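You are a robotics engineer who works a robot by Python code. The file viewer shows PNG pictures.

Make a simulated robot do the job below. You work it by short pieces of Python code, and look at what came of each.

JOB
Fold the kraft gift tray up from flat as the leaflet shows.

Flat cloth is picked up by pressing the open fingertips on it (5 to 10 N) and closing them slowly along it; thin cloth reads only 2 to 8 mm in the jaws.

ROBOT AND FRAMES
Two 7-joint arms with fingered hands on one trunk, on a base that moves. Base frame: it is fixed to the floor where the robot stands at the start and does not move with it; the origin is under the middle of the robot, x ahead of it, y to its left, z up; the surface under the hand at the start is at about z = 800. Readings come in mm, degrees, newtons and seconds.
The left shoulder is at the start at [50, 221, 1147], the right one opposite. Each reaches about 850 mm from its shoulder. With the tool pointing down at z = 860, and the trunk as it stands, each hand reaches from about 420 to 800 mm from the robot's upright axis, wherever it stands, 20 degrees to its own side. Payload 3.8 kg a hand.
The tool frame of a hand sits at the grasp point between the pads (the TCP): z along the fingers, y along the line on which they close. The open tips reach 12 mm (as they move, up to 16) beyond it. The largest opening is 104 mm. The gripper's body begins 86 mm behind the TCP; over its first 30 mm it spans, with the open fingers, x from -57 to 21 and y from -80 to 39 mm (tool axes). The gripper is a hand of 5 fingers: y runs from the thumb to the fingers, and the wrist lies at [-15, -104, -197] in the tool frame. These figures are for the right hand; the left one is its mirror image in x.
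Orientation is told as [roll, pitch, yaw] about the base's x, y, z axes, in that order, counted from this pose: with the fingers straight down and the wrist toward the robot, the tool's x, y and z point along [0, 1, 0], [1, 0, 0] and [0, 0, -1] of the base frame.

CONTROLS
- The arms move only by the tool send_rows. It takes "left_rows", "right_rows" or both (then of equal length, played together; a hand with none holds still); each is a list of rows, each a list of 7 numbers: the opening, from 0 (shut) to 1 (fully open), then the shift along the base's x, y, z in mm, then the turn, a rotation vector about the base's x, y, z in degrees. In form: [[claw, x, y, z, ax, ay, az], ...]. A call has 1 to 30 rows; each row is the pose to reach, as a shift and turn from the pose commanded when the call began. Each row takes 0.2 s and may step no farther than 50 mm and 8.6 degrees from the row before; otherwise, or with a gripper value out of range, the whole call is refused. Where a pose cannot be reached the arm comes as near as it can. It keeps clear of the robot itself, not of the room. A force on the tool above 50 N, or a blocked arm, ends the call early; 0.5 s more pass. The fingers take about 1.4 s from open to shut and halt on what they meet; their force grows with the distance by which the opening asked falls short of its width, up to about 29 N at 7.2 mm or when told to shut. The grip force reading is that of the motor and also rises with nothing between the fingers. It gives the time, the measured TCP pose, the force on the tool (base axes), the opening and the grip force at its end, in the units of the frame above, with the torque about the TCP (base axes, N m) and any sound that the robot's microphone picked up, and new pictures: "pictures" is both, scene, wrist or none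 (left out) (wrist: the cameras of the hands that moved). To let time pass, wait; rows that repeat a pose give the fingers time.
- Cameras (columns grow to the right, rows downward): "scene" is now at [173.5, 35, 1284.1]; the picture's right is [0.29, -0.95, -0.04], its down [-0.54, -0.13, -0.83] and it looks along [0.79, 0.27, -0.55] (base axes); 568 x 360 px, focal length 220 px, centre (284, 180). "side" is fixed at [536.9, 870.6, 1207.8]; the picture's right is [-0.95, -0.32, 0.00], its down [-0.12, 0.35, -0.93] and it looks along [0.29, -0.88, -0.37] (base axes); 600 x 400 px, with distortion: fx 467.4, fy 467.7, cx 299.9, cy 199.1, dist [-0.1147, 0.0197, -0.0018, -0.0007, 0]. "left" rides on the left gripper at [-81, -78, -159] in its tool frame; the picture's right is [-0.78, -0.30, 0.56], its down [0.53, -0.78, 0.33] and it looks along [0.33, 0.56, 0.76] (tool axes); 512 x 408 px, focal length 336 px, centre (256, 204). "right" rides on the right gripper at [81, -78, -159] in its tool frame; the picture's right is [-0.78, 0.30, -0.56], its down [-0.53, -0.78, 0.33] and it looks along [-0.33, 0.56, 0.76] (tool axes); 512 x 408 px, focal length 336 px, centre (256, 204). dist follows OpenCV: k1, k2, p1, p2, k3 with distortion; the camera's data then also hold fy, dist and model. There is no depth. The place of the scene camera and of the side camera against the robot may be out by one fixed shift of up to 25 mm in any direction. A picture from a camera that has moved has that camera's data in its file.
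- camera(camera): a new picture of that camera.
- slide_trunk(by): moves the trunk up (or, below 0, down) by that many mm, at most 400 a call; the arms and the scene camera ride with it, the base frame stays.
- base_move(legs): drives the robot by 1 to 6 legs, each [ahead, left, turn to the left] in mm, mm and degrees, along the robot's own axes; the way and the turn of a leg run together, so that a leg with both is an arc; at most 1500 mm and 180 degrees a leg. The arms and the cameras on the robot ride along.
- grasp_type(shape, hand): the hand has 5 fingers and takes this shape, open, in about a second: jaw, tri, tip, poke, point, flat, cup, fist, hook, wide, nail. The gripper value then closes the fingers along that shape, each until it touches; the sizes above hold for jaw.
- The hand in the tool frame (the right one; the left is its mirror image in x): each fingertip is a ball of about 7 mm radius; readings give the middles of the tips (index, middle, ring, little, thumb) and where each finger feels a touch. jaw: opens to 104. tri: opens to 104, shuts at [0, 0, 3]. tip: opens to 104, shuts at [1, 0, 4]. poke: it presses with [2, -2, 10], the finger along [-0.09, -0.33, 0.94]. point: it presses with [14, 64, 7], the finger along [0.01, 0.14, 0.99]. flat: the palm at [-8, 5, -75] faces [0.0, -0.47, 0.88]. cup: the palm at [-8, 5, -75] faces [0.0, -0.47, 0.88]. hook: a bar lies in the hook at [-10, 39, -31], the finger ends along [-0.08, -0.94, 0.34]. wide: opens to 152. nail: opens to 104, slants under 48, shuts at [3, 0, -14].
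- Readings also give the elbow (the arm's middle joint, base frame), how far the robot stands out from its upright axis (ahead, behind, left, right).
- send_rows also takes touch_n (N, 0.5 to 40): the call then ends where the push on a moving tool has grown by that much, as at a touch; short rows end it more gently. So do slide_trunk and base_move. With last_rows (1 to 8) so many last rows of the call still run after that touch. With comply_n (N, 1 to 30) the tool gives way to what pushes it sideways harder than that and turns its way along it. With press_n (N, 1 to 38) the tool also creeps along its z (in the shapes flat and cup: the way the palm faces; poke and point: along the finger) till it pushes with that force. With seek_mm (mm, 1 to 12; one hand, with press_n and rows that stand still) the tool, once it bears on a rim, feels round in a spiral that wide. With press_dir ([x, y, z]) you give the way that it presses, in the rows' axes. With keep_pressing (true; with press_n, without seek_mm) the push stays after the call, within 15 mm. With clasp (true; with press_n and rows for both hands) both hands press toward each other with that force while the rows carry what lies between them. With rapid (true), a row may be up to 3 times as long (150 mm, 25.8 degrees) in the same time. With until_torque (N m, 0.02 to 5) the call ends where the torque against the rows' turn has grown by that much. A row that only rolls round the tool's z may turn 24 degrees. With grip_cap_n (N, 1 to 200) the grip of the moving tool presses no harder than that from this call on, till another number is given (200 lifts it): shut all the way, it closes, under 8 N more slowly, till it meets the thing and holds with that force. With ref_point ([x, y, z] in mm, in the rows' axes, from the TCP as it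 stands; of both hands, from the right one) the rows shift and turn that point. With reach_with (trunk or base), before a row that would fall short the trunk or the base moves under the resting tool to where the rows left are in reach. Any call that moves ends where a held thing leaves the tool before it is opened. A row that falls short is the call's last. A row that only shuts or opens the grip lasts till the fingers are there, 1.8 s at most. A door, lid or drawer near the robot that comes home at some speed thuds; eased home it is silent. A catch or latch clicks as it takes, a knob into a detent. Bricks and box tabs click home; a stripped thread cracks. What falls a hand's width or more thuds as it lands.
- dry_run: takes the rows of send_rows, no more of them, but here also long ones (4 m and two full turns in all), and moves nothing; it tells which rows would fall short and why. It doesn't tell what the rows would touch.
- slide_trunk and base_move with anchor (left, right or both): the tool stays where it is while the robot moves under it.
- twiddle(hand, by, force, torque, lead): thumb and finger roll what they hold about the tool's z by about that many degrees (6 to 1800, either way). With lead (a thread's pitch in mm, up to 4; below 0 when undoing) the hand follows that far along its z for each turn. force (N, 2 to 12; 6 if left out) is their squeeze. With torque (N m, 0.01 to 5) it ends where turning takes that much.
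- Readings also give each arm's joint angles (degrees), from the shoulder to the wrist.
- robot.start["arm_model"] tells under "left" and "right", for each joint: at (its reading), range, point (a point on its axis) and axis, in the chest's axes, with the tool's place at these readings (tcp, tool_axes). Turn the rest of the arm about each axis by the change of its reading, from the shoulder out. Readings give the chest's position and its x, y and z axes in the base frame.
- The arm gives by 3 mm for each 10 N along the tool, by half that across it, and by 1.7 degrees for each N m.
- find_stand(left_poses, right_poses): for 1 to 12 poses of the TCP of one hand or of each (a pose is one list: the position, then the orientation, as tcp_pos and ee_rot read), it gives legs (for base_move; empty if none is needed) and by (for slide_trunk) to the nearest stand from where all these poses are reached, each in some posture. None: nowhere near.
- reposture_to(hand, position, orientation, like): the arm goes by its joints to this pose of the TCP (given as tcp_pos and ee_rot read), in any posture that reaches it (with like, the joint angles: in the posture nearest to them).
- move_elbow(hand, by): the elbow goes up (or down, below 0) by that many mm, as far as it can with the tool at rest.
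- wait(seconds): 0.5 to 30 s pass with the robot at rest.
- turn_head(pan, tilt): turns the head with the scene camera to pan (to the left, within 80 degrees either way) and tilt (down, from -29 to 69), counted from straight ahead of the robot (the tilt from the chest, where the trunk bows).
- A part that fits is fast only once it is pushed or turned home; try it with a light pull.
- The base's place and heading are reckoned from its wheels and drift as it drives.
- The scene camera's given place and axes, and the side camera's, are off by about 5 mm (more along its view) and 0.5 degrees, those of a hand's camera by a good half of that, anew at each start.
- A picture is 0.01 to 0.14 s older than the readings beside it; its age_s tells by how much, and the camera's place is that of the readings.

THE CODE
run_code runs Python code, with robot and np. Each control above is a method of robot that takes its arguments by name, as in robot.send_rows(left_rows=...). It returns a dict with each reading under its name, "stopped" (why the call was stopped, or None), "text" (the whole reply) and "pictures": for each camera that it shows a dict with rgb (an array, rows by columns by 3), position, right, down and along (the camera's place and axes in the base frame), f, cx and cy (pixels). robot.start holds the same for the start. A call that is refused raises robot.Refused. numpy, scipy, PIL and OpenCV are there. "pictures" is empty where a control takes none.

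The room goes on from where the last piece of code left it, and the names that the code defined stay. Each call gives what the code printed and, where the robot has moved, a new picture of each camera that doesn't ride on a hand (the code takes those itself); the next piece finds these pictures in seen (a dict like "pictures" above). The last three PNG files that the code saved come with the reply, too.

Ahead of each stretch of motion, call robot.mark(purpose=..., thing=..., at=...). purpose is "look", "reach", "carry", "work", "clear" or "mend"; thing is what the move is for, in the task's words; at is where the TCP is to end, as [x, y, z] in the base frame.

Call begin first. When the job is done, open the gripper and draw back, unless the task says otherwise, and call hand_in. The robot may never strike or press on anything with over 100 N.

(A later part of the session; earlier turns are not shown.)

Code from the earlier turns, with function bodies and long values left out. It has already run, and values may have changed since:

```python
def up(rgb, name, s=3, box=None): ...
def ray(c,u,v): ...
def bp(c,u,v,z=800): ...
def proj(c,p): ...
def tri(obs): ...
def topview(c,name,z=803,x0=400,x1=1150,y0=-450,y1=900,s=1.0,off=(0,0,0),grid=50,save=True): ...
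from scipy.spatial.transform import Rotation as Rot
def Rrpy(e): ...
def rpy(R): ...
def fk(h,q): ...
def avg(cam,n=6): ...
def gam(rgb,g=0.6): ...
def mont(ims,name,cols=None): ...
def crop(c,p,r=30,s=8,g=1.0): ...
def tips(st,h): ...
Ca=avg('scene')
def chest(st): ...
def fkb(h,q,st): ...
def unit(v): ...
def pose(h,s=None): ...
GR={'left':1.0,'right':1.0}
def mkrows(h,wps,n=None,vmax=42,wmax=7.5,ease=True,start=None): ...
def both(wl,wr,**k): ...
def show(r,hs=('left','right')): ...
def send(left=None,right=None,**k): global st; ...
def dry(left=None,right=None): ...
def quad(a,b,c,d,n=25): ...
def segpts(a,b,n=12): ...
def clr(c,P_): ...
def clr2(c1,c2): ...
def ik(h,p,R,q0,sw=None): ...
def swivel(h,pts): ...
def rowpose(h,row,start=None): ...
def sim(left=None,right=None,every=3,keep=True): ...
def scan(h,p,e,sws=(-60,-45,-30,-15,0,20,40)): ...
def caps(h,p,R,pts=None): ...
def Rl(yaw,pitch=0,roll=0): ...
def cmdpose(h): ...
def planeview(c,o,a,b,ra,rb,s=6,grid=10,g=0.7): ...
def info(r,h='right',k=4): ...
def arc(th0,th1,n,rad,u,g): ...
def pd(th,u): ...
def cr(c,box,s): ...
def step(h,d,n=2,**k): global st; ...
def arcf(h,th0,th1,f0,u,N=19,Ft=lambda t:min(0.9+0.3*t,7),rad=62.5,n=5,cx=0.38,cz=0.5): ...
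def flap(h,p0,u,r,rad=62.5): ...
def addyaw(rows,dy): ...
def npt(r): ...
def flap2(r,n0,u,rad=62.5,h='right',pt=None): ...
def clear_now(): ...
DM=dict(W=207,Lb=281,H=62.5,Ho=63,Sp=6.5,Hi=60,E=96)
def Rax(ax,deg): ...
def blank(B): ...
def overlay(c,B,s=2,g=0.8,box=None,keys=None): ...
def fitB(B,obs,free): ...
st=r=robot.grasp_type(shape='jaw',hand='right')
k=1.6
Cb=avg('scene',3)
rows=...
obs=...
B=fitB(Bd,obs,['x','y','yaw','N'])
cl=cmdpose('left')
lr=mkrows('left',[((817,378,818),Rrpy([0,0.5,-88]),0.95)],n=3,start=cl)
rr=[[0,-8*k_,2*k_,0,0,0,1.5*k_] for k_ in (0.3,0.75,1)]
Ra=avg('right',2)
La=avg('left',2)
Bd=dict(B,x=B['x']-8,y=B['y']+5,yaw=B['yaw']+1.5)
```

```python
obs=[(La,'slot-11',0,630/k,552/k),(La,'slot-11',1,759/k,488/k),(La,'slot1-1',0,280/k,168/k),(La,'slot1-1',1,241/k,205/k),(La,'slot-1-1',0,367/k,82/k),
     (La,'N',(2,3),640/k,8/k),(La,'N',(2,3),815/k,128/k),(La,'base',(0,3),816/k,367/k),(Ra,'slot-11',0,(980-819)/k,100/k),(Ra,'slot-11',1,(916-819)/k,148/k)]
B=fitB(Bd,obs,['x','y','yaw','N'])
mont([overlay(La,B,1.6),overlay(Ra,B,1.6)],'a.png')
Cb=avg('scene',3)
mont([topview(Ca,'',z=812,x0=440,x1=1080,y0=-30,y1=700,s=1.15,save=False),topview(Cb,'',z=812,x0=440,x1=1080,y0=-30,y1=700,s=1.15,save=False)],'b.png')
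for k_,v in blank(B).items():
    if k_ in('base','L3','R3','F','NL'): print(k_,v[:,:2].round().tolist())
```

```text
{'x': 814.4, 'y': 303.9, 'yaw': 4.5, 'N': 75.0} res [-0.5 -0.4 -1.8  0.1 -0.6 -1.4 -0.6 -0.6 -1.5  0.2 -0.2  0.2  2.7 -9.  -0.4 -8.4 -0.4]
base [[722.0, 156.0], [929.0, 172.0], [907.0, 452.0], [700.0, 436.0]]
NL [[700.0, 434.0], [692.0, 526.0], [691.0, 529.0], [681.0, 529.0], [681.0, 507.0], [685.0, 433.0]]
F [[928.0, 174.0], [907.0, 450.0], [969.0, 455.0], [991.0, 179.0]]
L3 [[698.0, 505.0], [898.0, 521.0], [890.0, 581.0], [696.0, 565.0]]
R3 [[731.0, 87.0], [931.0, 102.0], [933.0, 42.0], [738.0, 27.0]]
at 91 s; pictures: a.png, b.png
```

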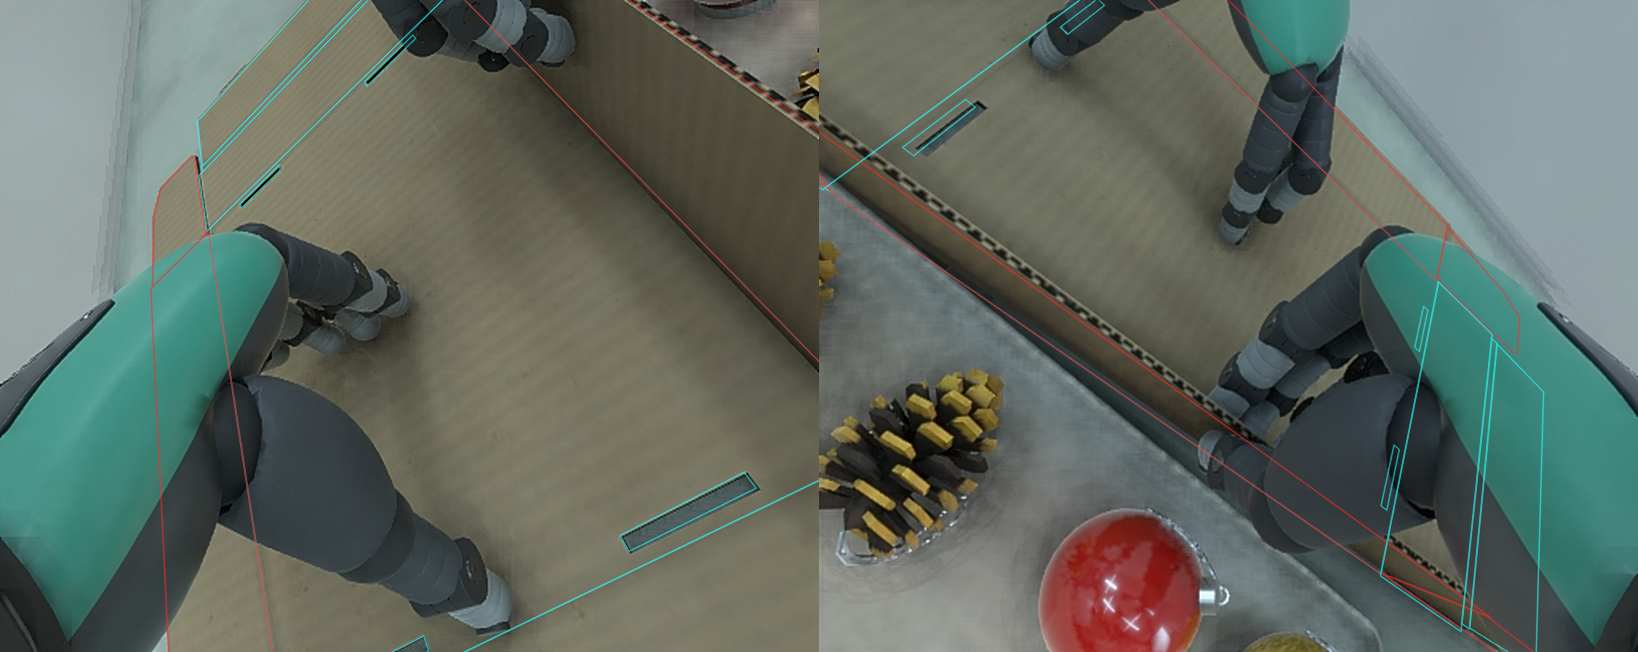

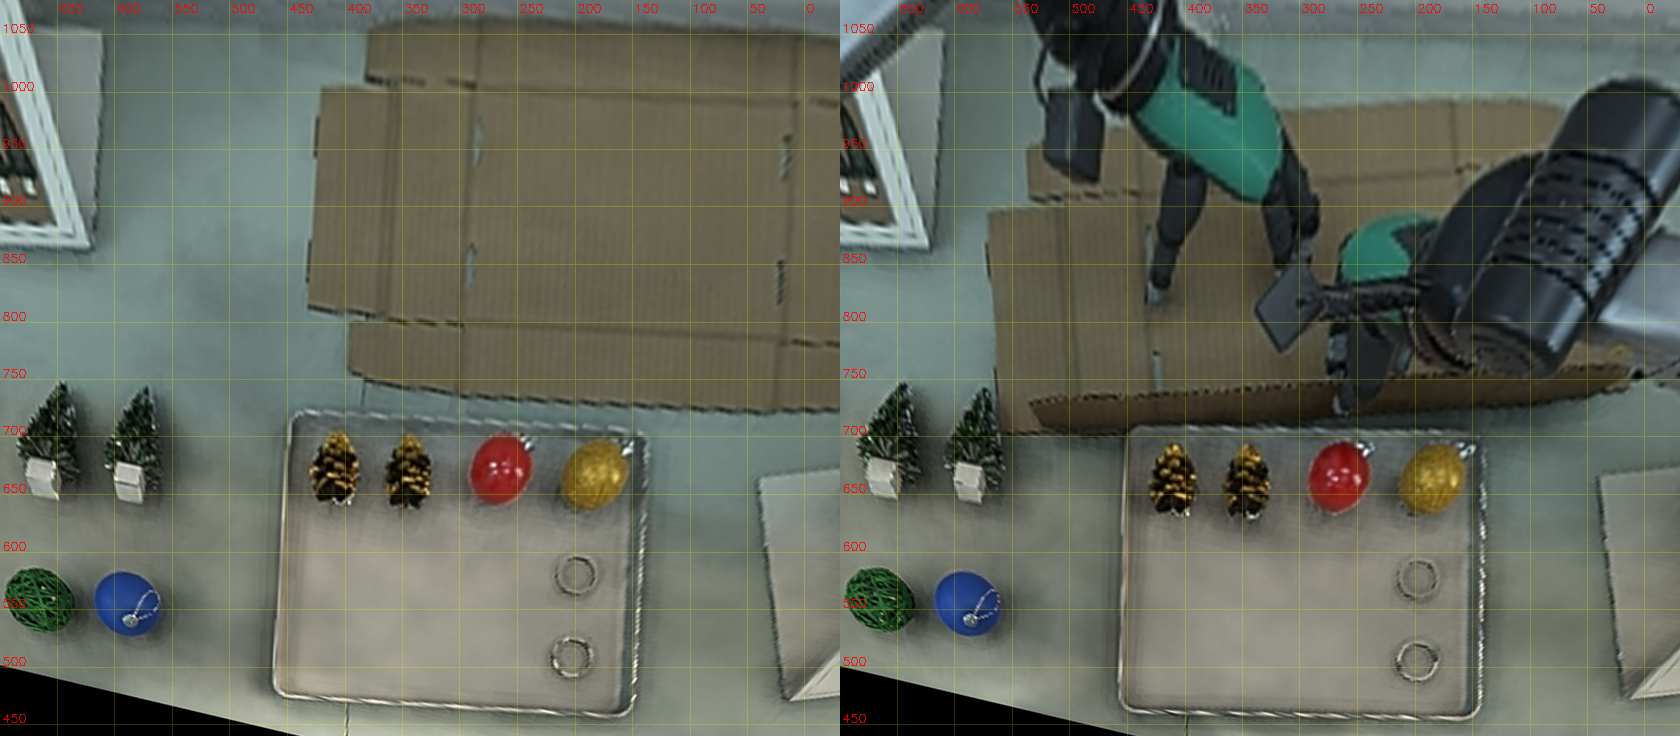

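```python
robot.mark(purpose="mend",thing="set the tray blank clear of the ornament tray and the tree",at=[716,275,843])
cl=cmdpose('left'); cr_=cmdpose('right'); print(cl[0],cr_[0])
lr=mkrows('left',[((816,377,820),Rrpy([0,0.5,-88]),0.95)],n=3,start=cl)
up_=np.array(lr[-1]); 
lr+=[[0.95,*(up_[1:4]+np.array([-2*k_,-5*k_,-2*k_])).round(2),*up_[4:]] for k_ in (0.1,0.3,0.55,0.8,1,1)]
rr=[[0,0,0,0,0,0,-1.5*k_] for k_ in (0.3,0.7,1)]+[[0,9*k_,-11*k_,-0.5*k_,0,0,-1.5-5*k_] for k_ in (0.1,0.3,0.55,0.8,1,1)]
r=send(lr,rr)
Ra=avg('right',2);La=avg('left',2)
Bd=dict(B,x=824,y=289,yaw=2.5)
mont([overlay(La,Bd,1.6),overlay(Ra,Bd,1.6)],'a.png')
```

```text
[816.5 377.9 799.3] [707.4 286.2 845. ]
t 92.8 stopped: None
  left [815.5, 370.9, 819.9] [-0.7, 2.4, -87.7] F [0.7, -0.6, 1.1] T [0.01, -0.02, -0.03] w 96.9 ff 0.0 elb [556.6, 653.0, 1060.4]
  right [717.0, 275.0, 844.2] [-0.1, 0.3, 2.5] F [-0.6, -0.1, 0.5] T [-0.04, -0.08, 0.02] w 4.0 ff 20.0 elb [436.6, -22.6, 1037.7]
   > right_touch: [[4.2, 2.3, 3.4], [-11.5, 1.6, 6.3], [-27.2, -0.3, 2.7], -, [-1.5, -3.2, 0.7]]
   > left joints allow a turn about the tool's z of: [10.0, -150.0]
   > right joints allow a turn about the tool's z of: [300.0, -40.0]
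   > stops so far: 1
at 93 s; pictures: scene, side, a.png
```

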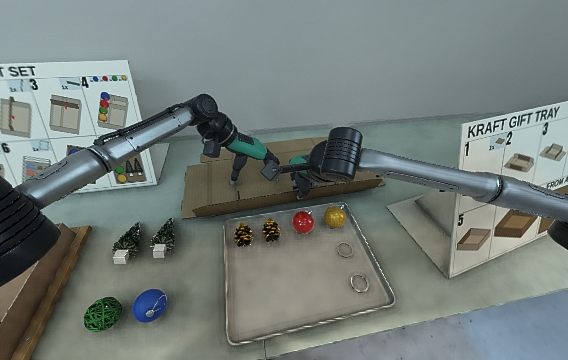

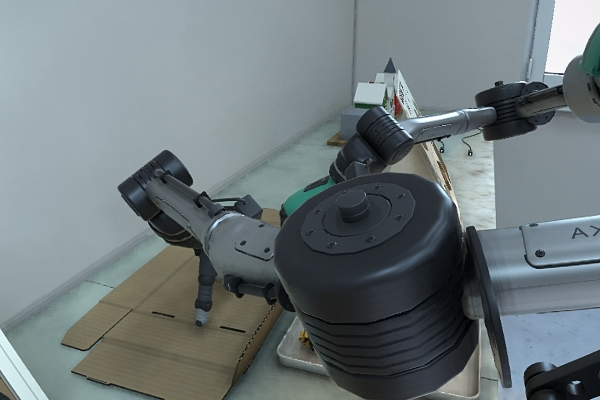

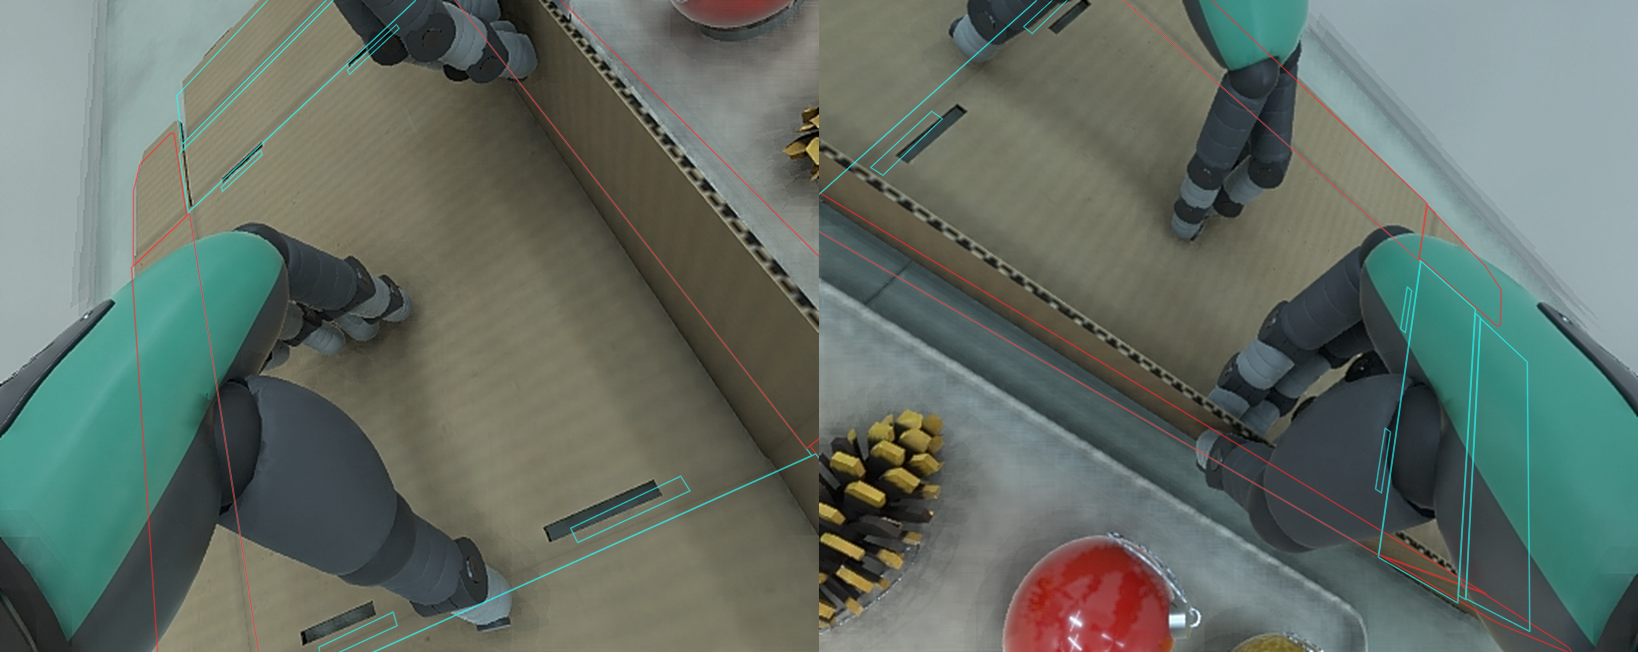

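```python
obs=[(La,'slot-11',0,550/k,541/k),(La,'slot-11',1,662/k,493/k),(La,'slot1-1',0,262/k,143/k),(La,'slot1-1',1,223/k,180/k),(La,'slot11',0,375/k,614/k),(La,'slot11',1,304/k,645/k),
     (La,'N',(2,3),552/k,8/k),(La,'N',(2,3),812/k,316/k),(La,'base',3,772/k,462/k)]
B=fitB(Bd,obs,['x','y','yaw','N'])
robot.mark(purpose="work",thing="hold the floor of the tray blank down",at=[815,371,813])
r=send(left=[[0.95,0,0,-3,0,0,0]]+[[0.95,0,0,-6,0,0,0]]*4,press_n=18,press_dir=[0,0,-1],keep_pressing=True)
def Bax(B):
    Rz=Rax([0,0,1],B['yaw']); return np.array([B['x'],B['y'],801.5]),Rz[:,0],Rz[:,1]
EZ=np.array([0,0,1.])
def wallpt(B,su,th,v,r=46,off=10):
    c,eu,ev=Bax(B); a=np.radians(th)
    d=su*np.cos(a)*eu+np.sin(a)*EZ; no=su*np.sin(a)*eu-np.cos(a)*EZ
    return c+su*DM['W']/2*eu+v*ev+r*d+off*no
def thumbtool(g): return np.array([0,-(8+52*g),3.])
Rg=Rrpy([0,0,0])
print(tips(st,'right')[4],wallpt(B,-1,B['N'],-9,r=43))
wps=[]
for th,gg,v in [(95,0.15,-11),(108,0.3,-16),(122,0.42,-22),(136,0.45,-27),(150,0.45,-30)]:
    wps.append((wallpt(B,-1,th,v)-Rg@thumbtool(gg),Rg,gg))
robot.mark(purpose="work",thing="bend the near side wall past upright",at=wps[-1][0].round().tolist())
rr=mkrows('right',wps,vmax=9,start=cmdpose('right')); rr+=[rr[-1]]*2
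r=send(right=rr); info(r); clear_now()
La=avg('left',2);Ra=avg('right',2)
mont([overlay(La,dict(B,N=148),1.6),overlay(Ra,dict(B,N=148),1.6)],'a.png')
```

```text
{'x': 827.3, 'y': 284.0, 'yaw': 0.6, 'N': 75.2} res [ 0.2 -0.8 -1.5  0.2 -0.8 -0.2 -1.  -1.3  0.3  0.  -0.9 -0.   1.1 -0.6  3.5  0.6]
t 94.3 stopped: None
  left [816.3, 369.4, 814.8] [-0.1, 0.1, -87.7] F [-2.6, 5.6, 20.0] T [-1.07, -0.2, -0.05] w 96.3 ff 0.1 elb [555.1, 654.1, 1054.2]
  right [716.3, 275.1, 841.9] [-0.2, 0.3, 2.4] F [1.9, -3.5, -7.9] T [-0.01, -0.12, 0.01] w 3.1 ff 19.7 elb [435.1, -23.1, 1039.0]
   > left_mean force: [-1.44, 3.39, 17.5]
   > left_still pressing with: 18
   > left_touch: [-, [9.8, 55.7, 12.0], -, -, -]
   > right_mean force: [1.99, -1.66, -8.34]
   > right_touch: [[5.6, 2.4, 4.0], [-11.2, 2.2, 6.5], [-29.1, 0.0, 4.4], -, [0.3, -3.4, -0.4]]
   > left joints allow a turn about the tool's z of: [10.0, -150.0]
   > stops so far: 1
[709.5 275.8 841.5] [703.2 273.7 840.5]
t 97.6 stopped: None
  left [817.9, 367.3, 812.7] [0.3, -0.3, -87.1] F [6.0, -1.8, 18.3] T [-1.05, -0.28, 0.29] w 98.1 ff 0.0 elb [553.4, 649.2, 1052.0]
  right [788.2, 256.2, 842.1] [0.6, -0.1, 0.3] F [-5.7, 1.9, 3.0] T [-0.01, 0.12, -0.05] w 47.9 ff 0.1 elb [460.8, -0.2, 1036.2]
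   > left_mean force: [5.28, -1.21, 17.24]
   > left_still pressing with: 18
   > left_touch: [-, [9.2, 61.2, 10.0], -, -, -]
   > right_mean force: [-5.33, 2.78, 2.55]
   > right_touch: [-, -, -, -, [0.0, -28.4, 6.6]]
   > right joints allow a turn about the tool's z of: [160.0, -30.0]
   > stops so far: 1
  tip [754.6 256.6 838.1] tool [0.5, -33.6, 3.9] touch [None, None, None, None, [0.0, -28.4, 6.6]]
  touch 4 [759.8 256.1 835.5] rel [ 5.2 -0.4 -2.7]
  clear (37, 'fore') (153, 'wrist') (31, 'fing', 'fing')
at 98 s; pictures: scene, side, a.png
```

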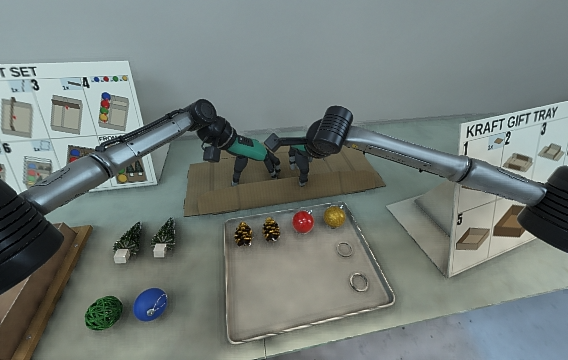

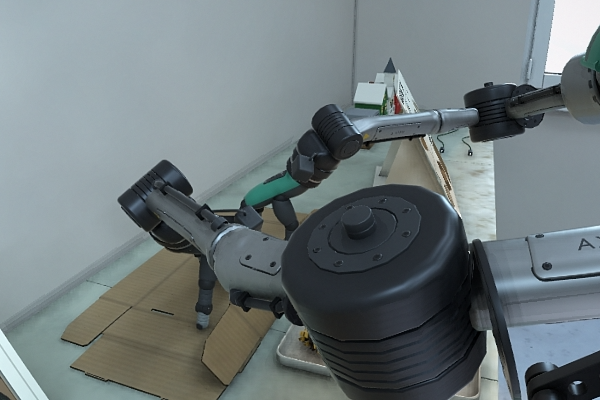

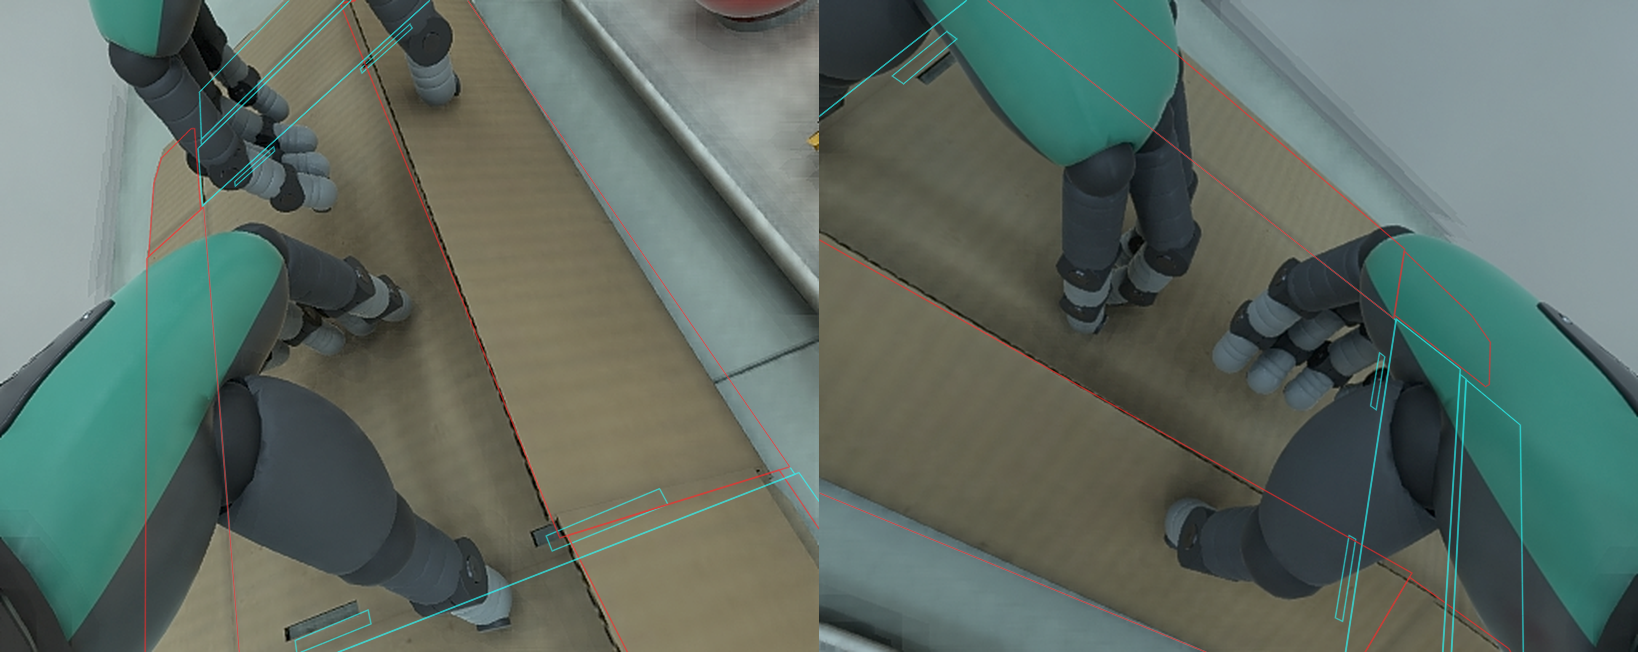

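```python
obs=[(La,'slot-11',0,536/k,547/k),(La,'slot11',0,359/k,614/k),(La,'slot11',1,288/k,643/k),(La,'base',1,203/k,203/k),
     (La,'N',(2,3),355/k,8/k),(La,'N',2,556/k,523/k)]
B=fitB(dict(B,N=145),obs,['x','y','yaw','N'])
wps=[(wallpt(B,-1,th,-28)-Rg@thumbtool(0.45),Rg,0.45) for th in (125,105,88,74)]
robot.mark(purpose="work",thing="let the near side wall spring back",at=wps[-1][0].round().tolist())
rr=mkrows('right',wps,vmax=12,start=cmdpose('right')); rr+=[rr[-1]]*2
r=send(right=rr); info(r)
La=avg('left',2);Ra=avg('right',2)
mont([overlay(La,dict(B,N=80),1.6),overlay(Ra,dict(B,N=80),1.6)],'a.png')
```

```text
{'x': 828.9, 'y': 280.9, 'yaw': -0.5, 'N': 135.7} res [ 0.4  0.5  0.3  1.  -0.5  0.2  0.8 -2.6  0.5 -0.4 -1.1]
t 100.6 stopped: None
  left [817.8, 366.1, 814.0] [0.3, -0.4, -87.3] F [5.5, -4.8, 18.9] T [-1.07, -0.32, 0.31] w 97.4 ff 0.1 elb [554.0, 652.1, 1053.2]
  right [734.7, 253.2, 846.4] [-0.2, 0.0, -0.1] F [-0.7, 0.5, -0.1] T [-0.02, 0.0, 0.0] w 46.7 ff 0.0 elb [435.4, -25.4, 1038.2]
   > left_mean force: [5.51, -4.76, 17.69]
   > left_still pressing with: 18
   > left_touch: [-, [9.0, 58.8, 11.5], -, -, -]
   > right_mean force: [-0.03, -0.03, -0.09]
   > right_touch: [-, -, -, -, [0.0, -28.3, -8.8]]
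   > right joints allow a turn about the tool's z of: [310.0, -40.0]
   > stops so far: 1
  tip [702.5 253.3 843.9] tool [0.1, -32.2, 2.5] touch [None, None, None, None, [0.0, -28.3, -8.8]]
  touch 4 [706.4 253.3 855.2] rel [ 3.9 -0.1 11.3]
at 101 s; pictures: scene, side, a.png
```

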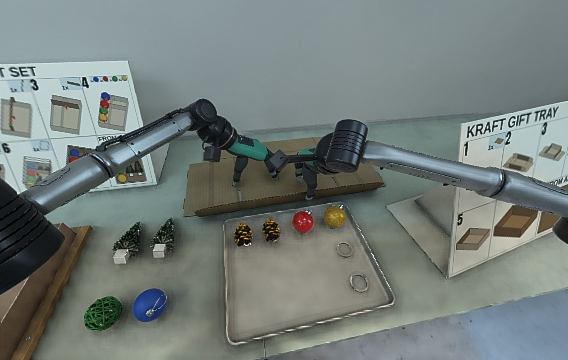

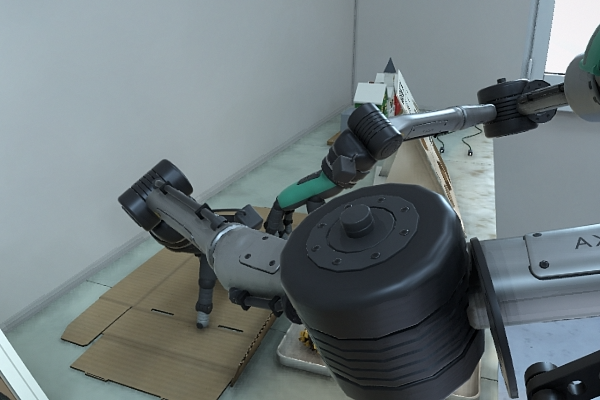

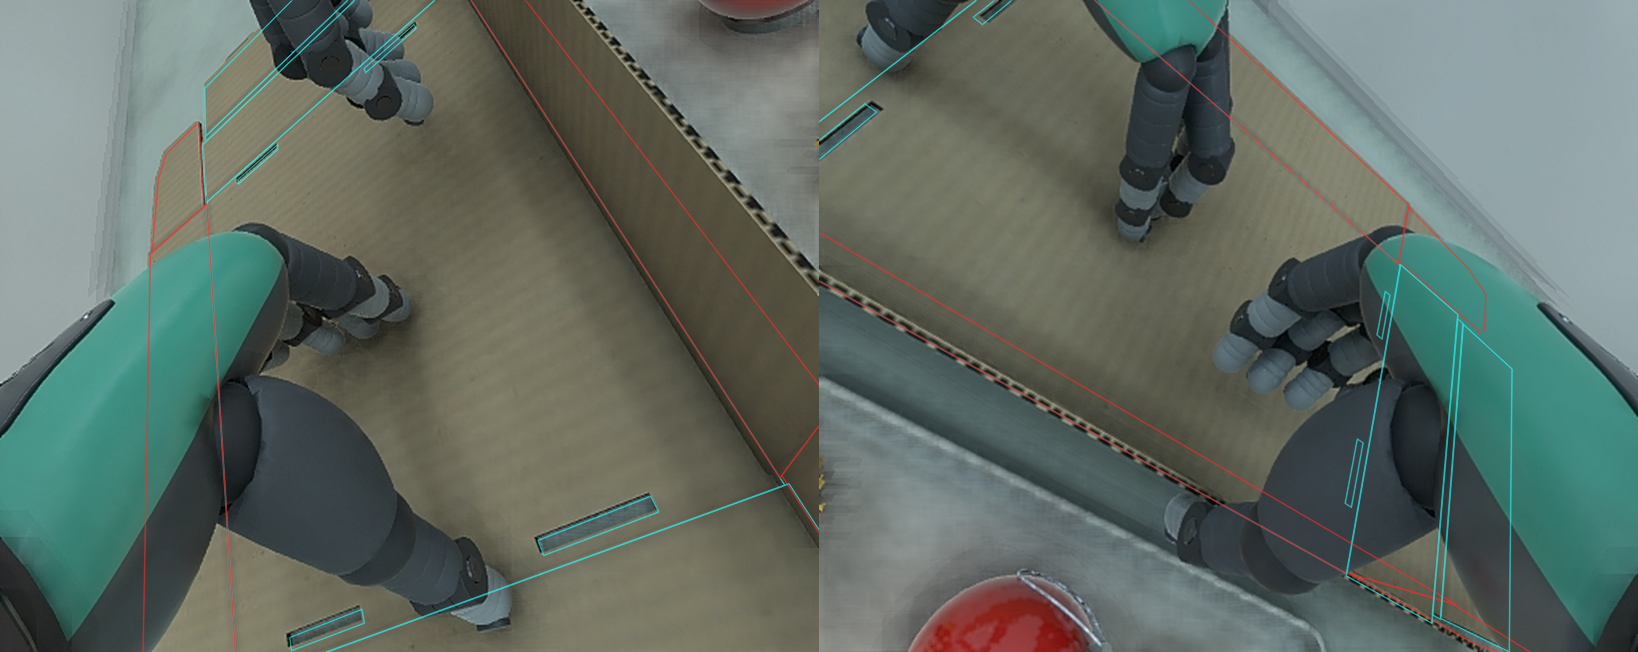

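```python
obs=[(La,'slot-11',0,540/k,553/k),(La,'slot11',0,362/k,618/k),(La,'slot11',1,290/k,645/k),(La,'base',1,205/k,203/k),(La,'N',(2,3),578/k,8/k),(La,'N',(2,3),812/k,282/k)]
B=fitB(dict(B,N=70),obs,['x','y','yaw','N'])
Rg=Rrpy([0,-4,0])
wps=[(wallpt(B,-1,th,-28,r=r_)-Rg@thumbtool(0.45),Rg,0.45) for th,r_ in ((90,48),(112,50),(135,51),(155,51),(173,51))]
robot.mark(purpose="work",thing="crease the near side wall flat",at=wps[-1][0].round().tolist())
rr=mkrows('right',wps,vmax=13,start=cmdpose('right'))
r=send(right=rr); info(r)
r=send(right=[[0.45,0,0,0,0,0,0]]*5,press_n=10,press_dir=[0,0,-1]); info(r)
La=avg('left',2);Ra=avg('right',2)
mont([overlay(La,dict(B,N=175),1.6),overlay(Ra,dict(B,N=175),1.6)],'a.png')
```

```text
{'x': 829.6, 'y': 279.3, 'yaw': -0.5, 'N': 70.2} res [-0.2 -1.3  0.   0.6 -0.3  1.   0.6 -1.1  0.2 -0.1]
t 102.8 stopped: None
  left [814.7, 367.1, 814.2] [0.3, -0.2, -87.3] F [4.7, -3.2, 17.7] T [-1.01, -0.28, 0.24] w 95.6 ff 0.1 elb [555.1, 651.0, 1052.4]
  right [802.8, 253.7, 838.3] [-0.2, -3.0, 0.0] F [-13.4, -1.4, 26.8] T [-0.1, 1.15, -0.04] w 52.8 ff 0.0 elb [463.1, 5.3, 1032.1]
   > left_still pressing with: 18
   > left_touch: [-, [8.1, 55.8, 11.8], -, -, -]
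   > right_touch: [-, -, -, -, [-5.2, -39.5, 7.9]]
   > right joints allow a turn about the tool's z of: [150.0, -30.0]
   > stops so far: 1
  tip [763.5 250.3 833.2] tool [-3.4, -39.5, 3.0] touch [None, None, None, None, [-5.2, -39.5, 7.9]]
  touch 4 [763.8 248.5 828.4] rel [ 0.3 -1.8 -4.9]
t 104.3 stopped: None
  left [817.3, 369.5, 815.8] [0.5, -0.2, -86.8] F [6.5, 2.5, 17.4] T [-0.98, -0.28, 0.43] w 96.0 ff 0.0 elb [555.7, 651.2, 1052.4]
  right [800.5, 250.8, 839.0] [-0.4, -3.3, 0.0] F [-17.3, -3.8, 10.4] T [-0.03, 0.5, 0.09] w 43.1 ff 0.1 elb [461.9, 0.8, 1035.3]
   > left_mean force: [5.4, 0.18, 19.06]
   > left_still pressing with: 18
   > left_touch: [-, [8.1, 55.5, 12.1], -, -, -]
   > right_mean force: [-16.39, -3.33, 13.75]
   > right_touch: [-, -, -, -, [-1.0, -29.9, 10.0]]
   > right joints allow a turn about the tool's z of: [150.0, -30.0]
   > stops so far: 1
  tip [771.2 250.8 834.9] tool [0.0, -29.5, 2.4] touch [None, None, None, None, [-1.0, -29.9, 10.0]]
  touch 4 [771.2 249.7 827.3] rel [ 0.  -1.1 -7.6]
at 104 s; pictures: scene, side, a.png
```

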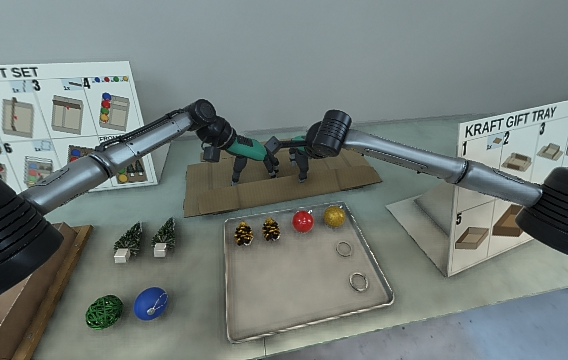

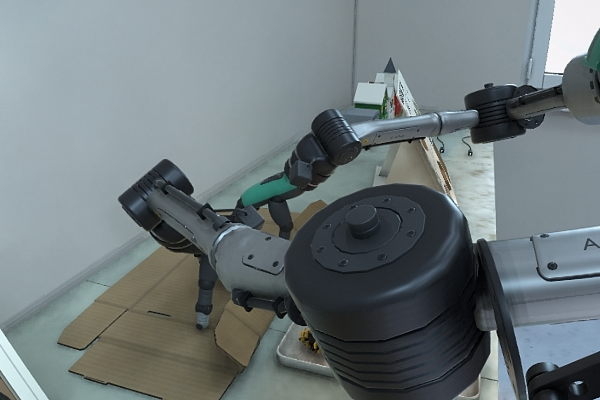

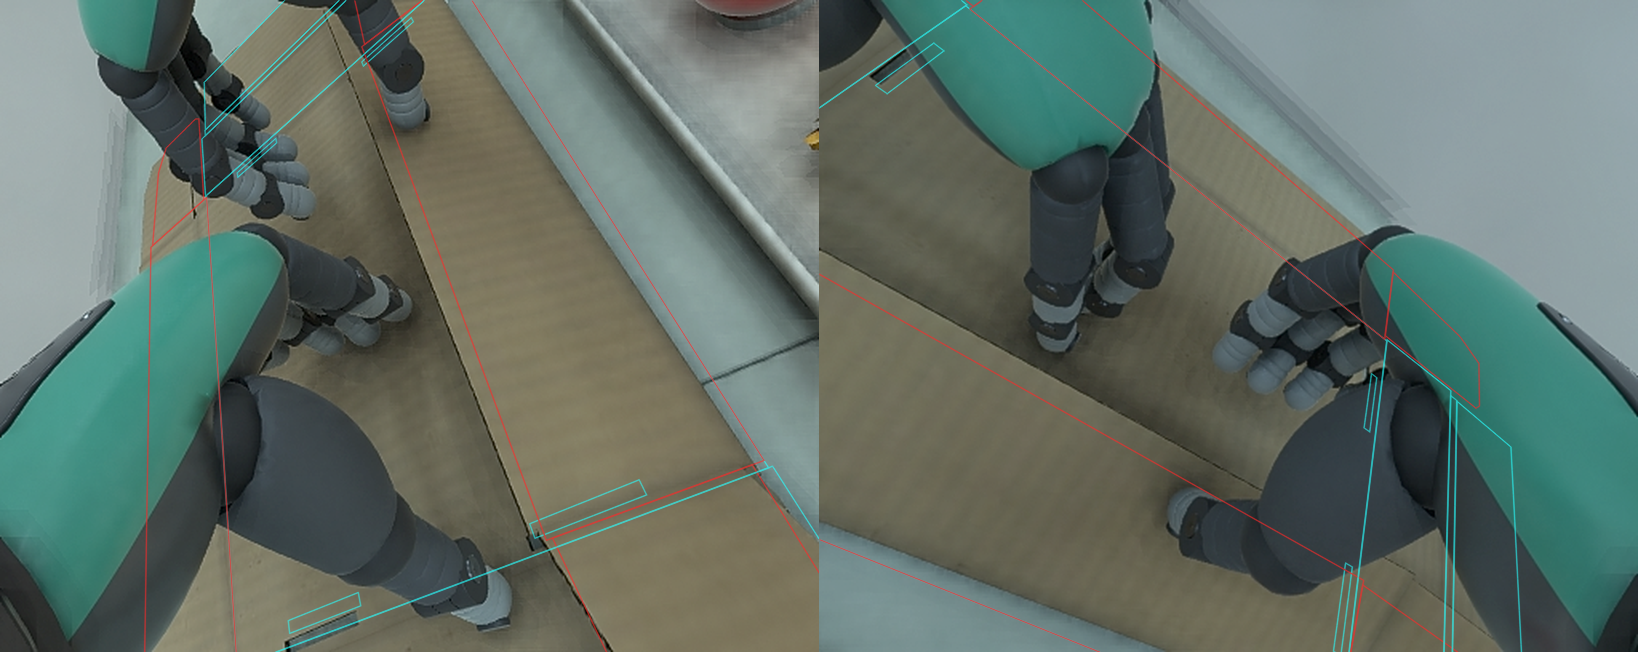

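```python
obs=[(La,'slot11',0,358/k,625/k),(La,'slot11',1,288/k,653/k),(La,'base',1,195/k,217/k),(La,'N',(2,3),330/k,22/k),(La,'N',2,536/k,545/k),(La,'base',(0,3),447/k,3/k)]
B=fitB(dict(B,N=150),obs,['x','y','yaw','N'])
wps=[(wallpt(B,-1,th,-30,r=r_)-Rg@thumbtool(0.45),Rg,0.45) for th,r_ in ((140,48),(118,48),(95,48),(76,50))]
wps+=[(wallpt(B,-1,72,-30,r=66)-Rg@thumbtool(0.45),Rg,0.5),((760,245,893),Rrpy([0,-2,0]),0.6)]
robot.mark(purpose="clear",thing="near side wall",at=[760,245,893])
rr=mkrows('right',wps,vmax=16,start=cmdpose('right'))
r=send(right=rr); info(r)
La=avg('left',3);Ra=avg('right',3)
mont([overlay(La,dict(B,N=75),1.6),overlay(Ra,dict(B,N=75),1.6)],'a.png')
```

```text
{'x': 836.1, 'y': 283.9, 'yaw': 1.4, 'N': 155.2} res [ 1.3 -0.1  0.4  1.3  0.9 -2.5  0.9 -1.4 -0.2  0.2]
t 107.5 stopped: None
  left [817.8, 372.1, 815.3] [0.2, 0.0, -87.2] F [1.5, 5.2, 20.1] T [-1.04, -0.29, 0.19] w 97.4 ff 0.2 elb [553.3, 653.6, 1051.3]
  right [761.0, 245.1, 893.2] [-0.1, -2.8, 0.0] F [0.6, 0.8, -0.4] T [0.05, 0.0, 0.02] w 61.8 ff 0.0 elb [443.2, -23.2, 1057.2]
   > left_still pressing with: 18
   > left_touch: [-, [9.1, 58.2, 12.3], -, -, -]
   > right joints allow a turn about the tool's z of: [310.0, -40.0]
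   > stops so far: 1
  tip [722.  244.8 888.2] tool [-0.3, -39.2, 3.1] touch None
at 108 s; pictures: scene, side, a.png
```

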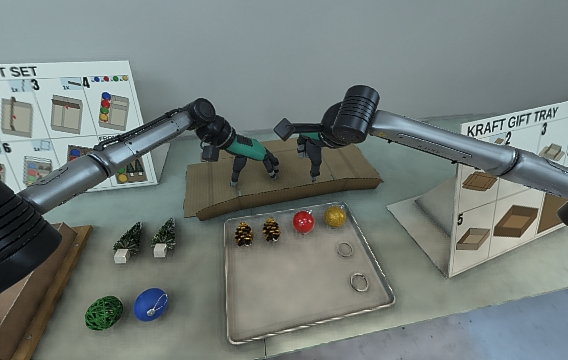

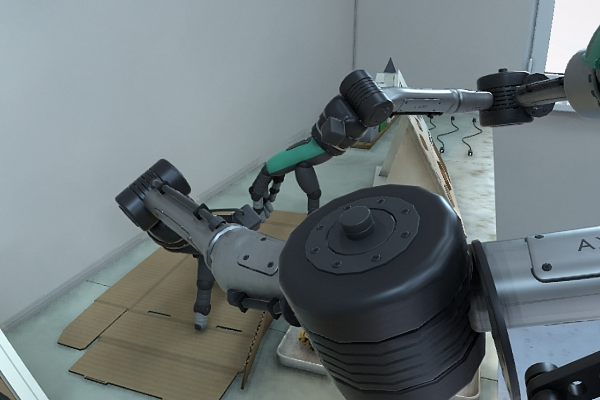

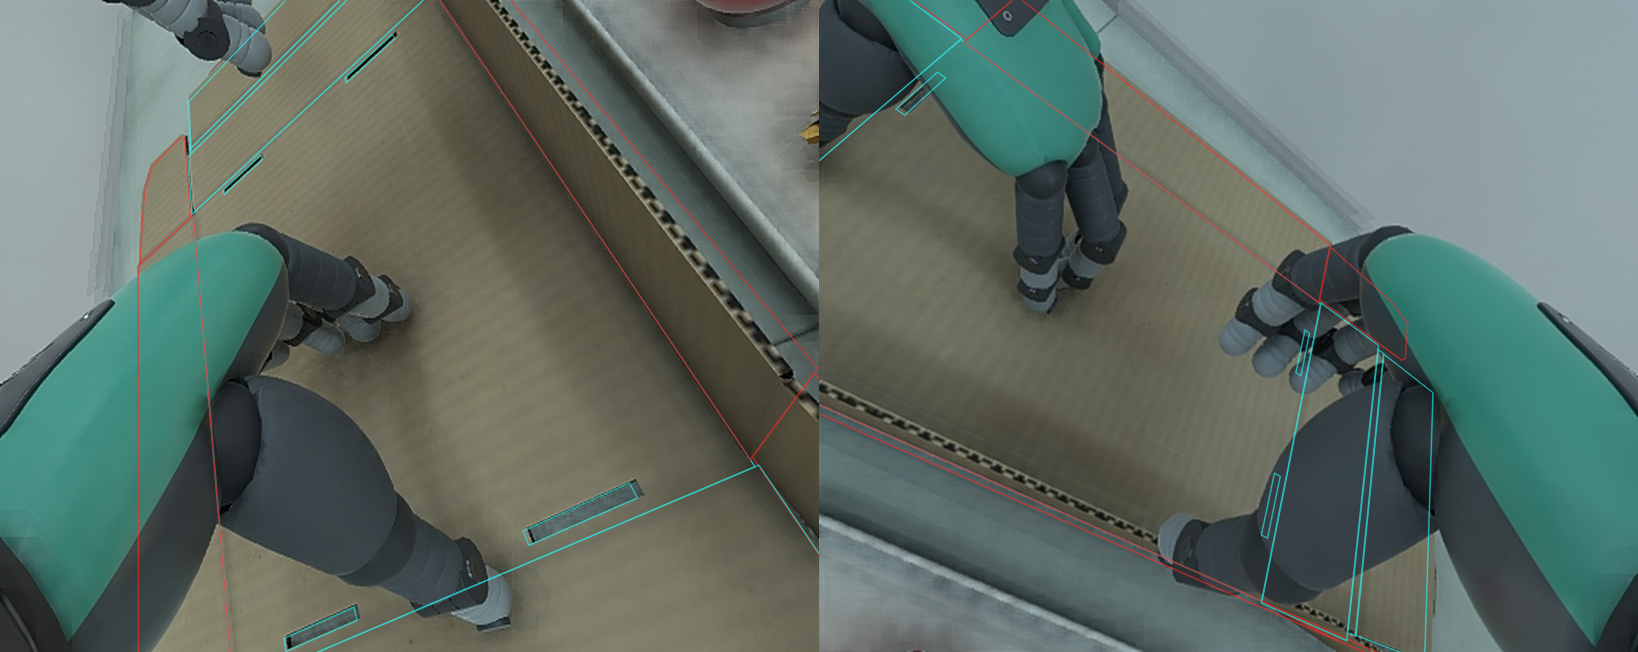

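```python
obs=[(La,'slot-11',0,530/k,543/k),(La,'slot-11',1,643/k,495/k),(La,'slot11',0,358/k,618/k),(La,'slot11',1,288/k,647/k),(La,'base',1,193/k,213/k),(La,'slot-1-1',0,346/k,81/k),(La,'slot-1-1',1,396/k,33/k),(La,'N',(2,3),500/k,8/k),(La,'N',2,787/k,373/k)]
B=fitB(dict(B,N=80),obs,['x','y','yaw','N'])
Cb=avg('scene',4);Sb=avg('side',3)
up(Cb['rgb'],'b.png',6,(170,125,400,235)); up(Sb['rgb'],'c.png',5,(150,260,330,400))
for k_,v in blank(B).items():
    if k_ in('base','L3','R3','F','NL'): print(k_,v[:,:2].round().tolist())
def tryR(p,e,g=0.43):
    print(p,e,robot.dry_run(right_rows=[[g,*(np.array(p)-pose('right')[0]),*Rot.from_matrix(Rrpy(e)@pose('right')[1].T).as_rotvec(degrees=True)]])['text'].split('\n')[0])
for x in (960,975,990): tryR([x,240,797],[0,4,0])
print(st['chest position'],st['trunk travel left (down, up)'])
```

```text
{'x': 835.3, 'y': 283.2, 'yaw': 1.5, 'N': 80.0} res [ 0.5 -0.9 -2.3 -0.8  0.5 -0.3 -0.3  1.1  0.4 -0.6 -0.4 -2.5 -1.9  0.   1.   0.8  1. ]
base [[736.0, 140.0], [942.0, 145.0], [935.0, 426.0], [728.0, 421.0]]
NL [[728.0, 419.0], [725.0, 511.0], [724.0, 515.0], [718.0, 515.0], [717.0, 493.0], [718.0, 419.0]]
F [[942.0, 147.0], [935.0, 424.0], [998.0, 426.0], [1005.0, 149.0]]
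L3 [[730.0, 491.0], [930.0, 496.0], [926.0, 556.0], [731.0, 551.0]]
R3 [[741.0, 71.0], [941.0, 76.0], [940.0, 16.0], [745.0, 11.0]]
[960, 240, 797] [0, 4, 0] every row is in reach
[975, 240, 797] [0, 4, 0] right hand would fall short: row 1 (row 1: the arm is stretched; short by 3.0 mm and 0.0 degrees; the last pose is in reach with the trunk moved by -100.0 mm; with reach_with the robot looks for a place from which the rows are in reach)
[990, 240, 797] [0, 4, 0] right hand would fall short: row 1 (row 1: the arm is stretched; short by 17.0 mm and 0.0 degrees; the last pose is in reach with the trunk moved by -150.0 mm; with reach_with the robot looks for a place from which the rows are in reach)
[236.9, 421.4, 1153.0] [-226.0, 230.0]
at 108 s; pictures: scene, side, b.png, c.png
```

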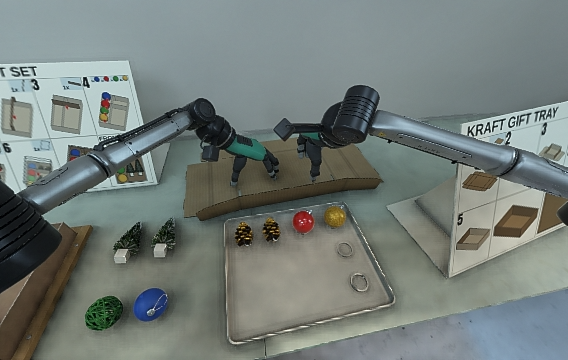

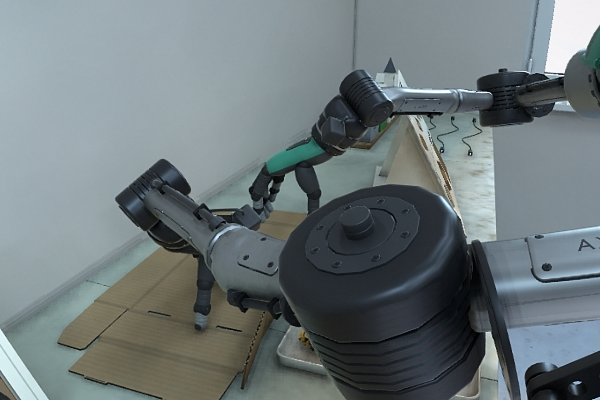

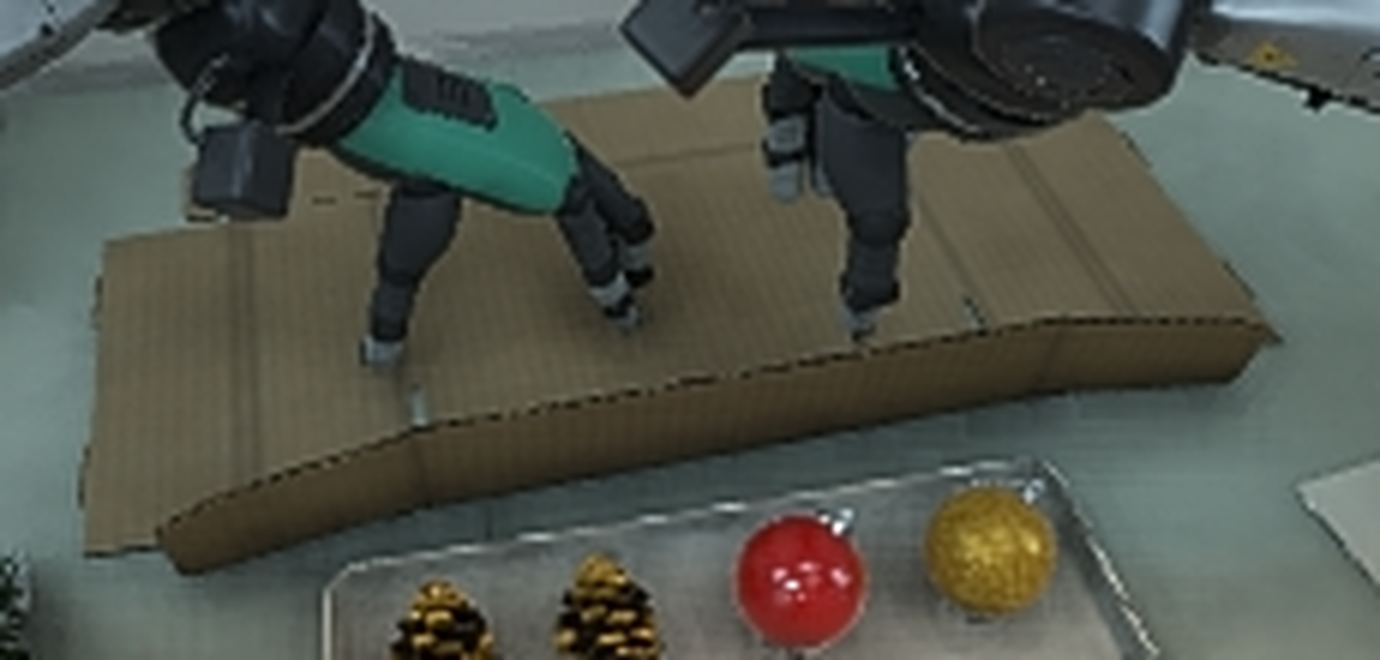

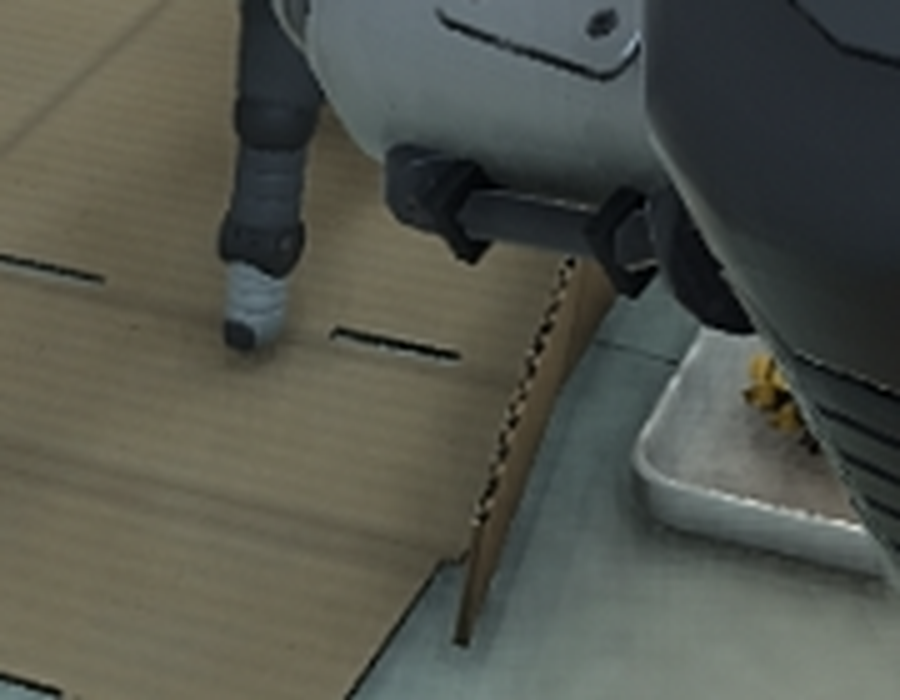

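```python
robot.mark(purpose="reach",thing="far side wall of the tray blank",at=[960,243,835])
st=r=robot.grasp_type(shape='nail',hand='right'); GR['right']=1.0
def cmdfull(h):
    d=robot.dry_run(**{h+'_rows':[[GR[h],0,0,0,0,0,0]]})
    t=np.array(d[h+' fingertips at the last pose, as now bent (base frame)']); ft=np.array(st[h+'_fingertips'])
    p,R=pose(h); ft0=ft-ft.mean(0); t0=t-t.mean(0)
    Rm=Rot.align_vectors(np.vstack([t0,R.T*25]),np.vstack([ft0,np.eye(3)*25]))[0].as_matrix()
    return t.mean(0)-Rm@ft.mean(0),Rm
cl=cmdfull('left'); cr_=cmdpose('right'); print(cl[0],rpy(cl[1]),cr_[0])
wl=[((816,371,822),Rrpy([0,0,-87.5]),0.95),((790,360,823),Rrpy([0,0,-87.5]),0.95),((748,338,822),Rrpy([0,0,-87.5]),0.95)]
wr=[((860,246,885),Rrpy([0,0,0]),0.65),((958,243,835),Rrpy([0,2.5,0]),0.43)]
lr=mkrows('left',wl,n=10,start=cl); rr=mkrows('right',wr,n=10,start=cr_)
lr=[lr[0]]*0+lr
import copy
_s=copy.copy(st)
sim(None,rr,every=1); dry(lr,rr)
```

```text
[814.1 371.5 802.7] [ -0.9   2.3 -87.9] [760.8 244.  893.5]
0  r [768. 245. 893.] e0 q[  66.   55.  -64.  115. -140.   74. -122.] (52, 'fore') (152, 'wrist') (64, 'fing', 'fing')
1  r [787. 246. 893.] e0 q[  68.   53.  -65.  110. -138.   73. -124.] (44, 'fore') (152, 'wrist') (62, 'fing', 'fing')
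2  r [813. 247. 891.] e0 q[  71.   49.  -67.  103. -137.   71. -126.] (35, 'fore') (152, 'wrist') (64, 'fing', 'fing')
3  r [838. 247. 888.] e0 q[  73.   46.  -69.   96. -135.   70. -129.] (29, 'fore') (152, 'wrist') (71, 'fing', 'thumb')
4  r [863. 247. 884.] e0 q[  76.   42.  -70.   88. -133.   68. -132.] (26, 'fore') (152, 'wrist') (63, 'fing', 'thumb')
5  r [887. 247. 878.] e0 q[  77.   38.  -71.   80. -131.   65. -136.] (23, 'elb') (152, 'wrist') (60, 'fing', 'thumb')
6  r [911. 246. 866.] e0 q[  78.   33.  -72.   70. -130.   62. -140.] (18, 'elb') (152, 'wrist') (57, 'flange', 'cam')
7  r [935. 245. 852.] e0 q[  80.   28.  -73.   59. -128.   59. -144.] (21, 'elb') (152, 'wrist') (56, 'flange', 'cam')
8  r [953. 244. 839.] e0 q[  80.   22.  -74.   49. -125.   55. -149.] (32, 'elb') (152, 'wrist') (57, 'flange', 'cam')
9  r [958. 244. 835.] e0 q[  81.   20.  -74.   45. -124.   54. -151.] (39, 'elb') (152, 'wrist') (58, 'flange', 'cam')
every row is in reach
left fingertips at the last pose, as now bent (base frame): [[745.0, 283.0, 818.0], [762.0, 283.0, 818.0], [778.0, 282.0, 822.0], [793.0, 286.0, 839.0], [746.0, 395.0, 820.0]]
right fingertips at the last pose, as now bent (base frame): [[1016.0, 243.0, 830.0], [956.0, 234.0, 882.0], [954.0, 218.0, 890.0], [953.0, 206.0, 897.0], [898.0, 243.0, 835.0]]
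at 110 s; pictures: scene, side
```

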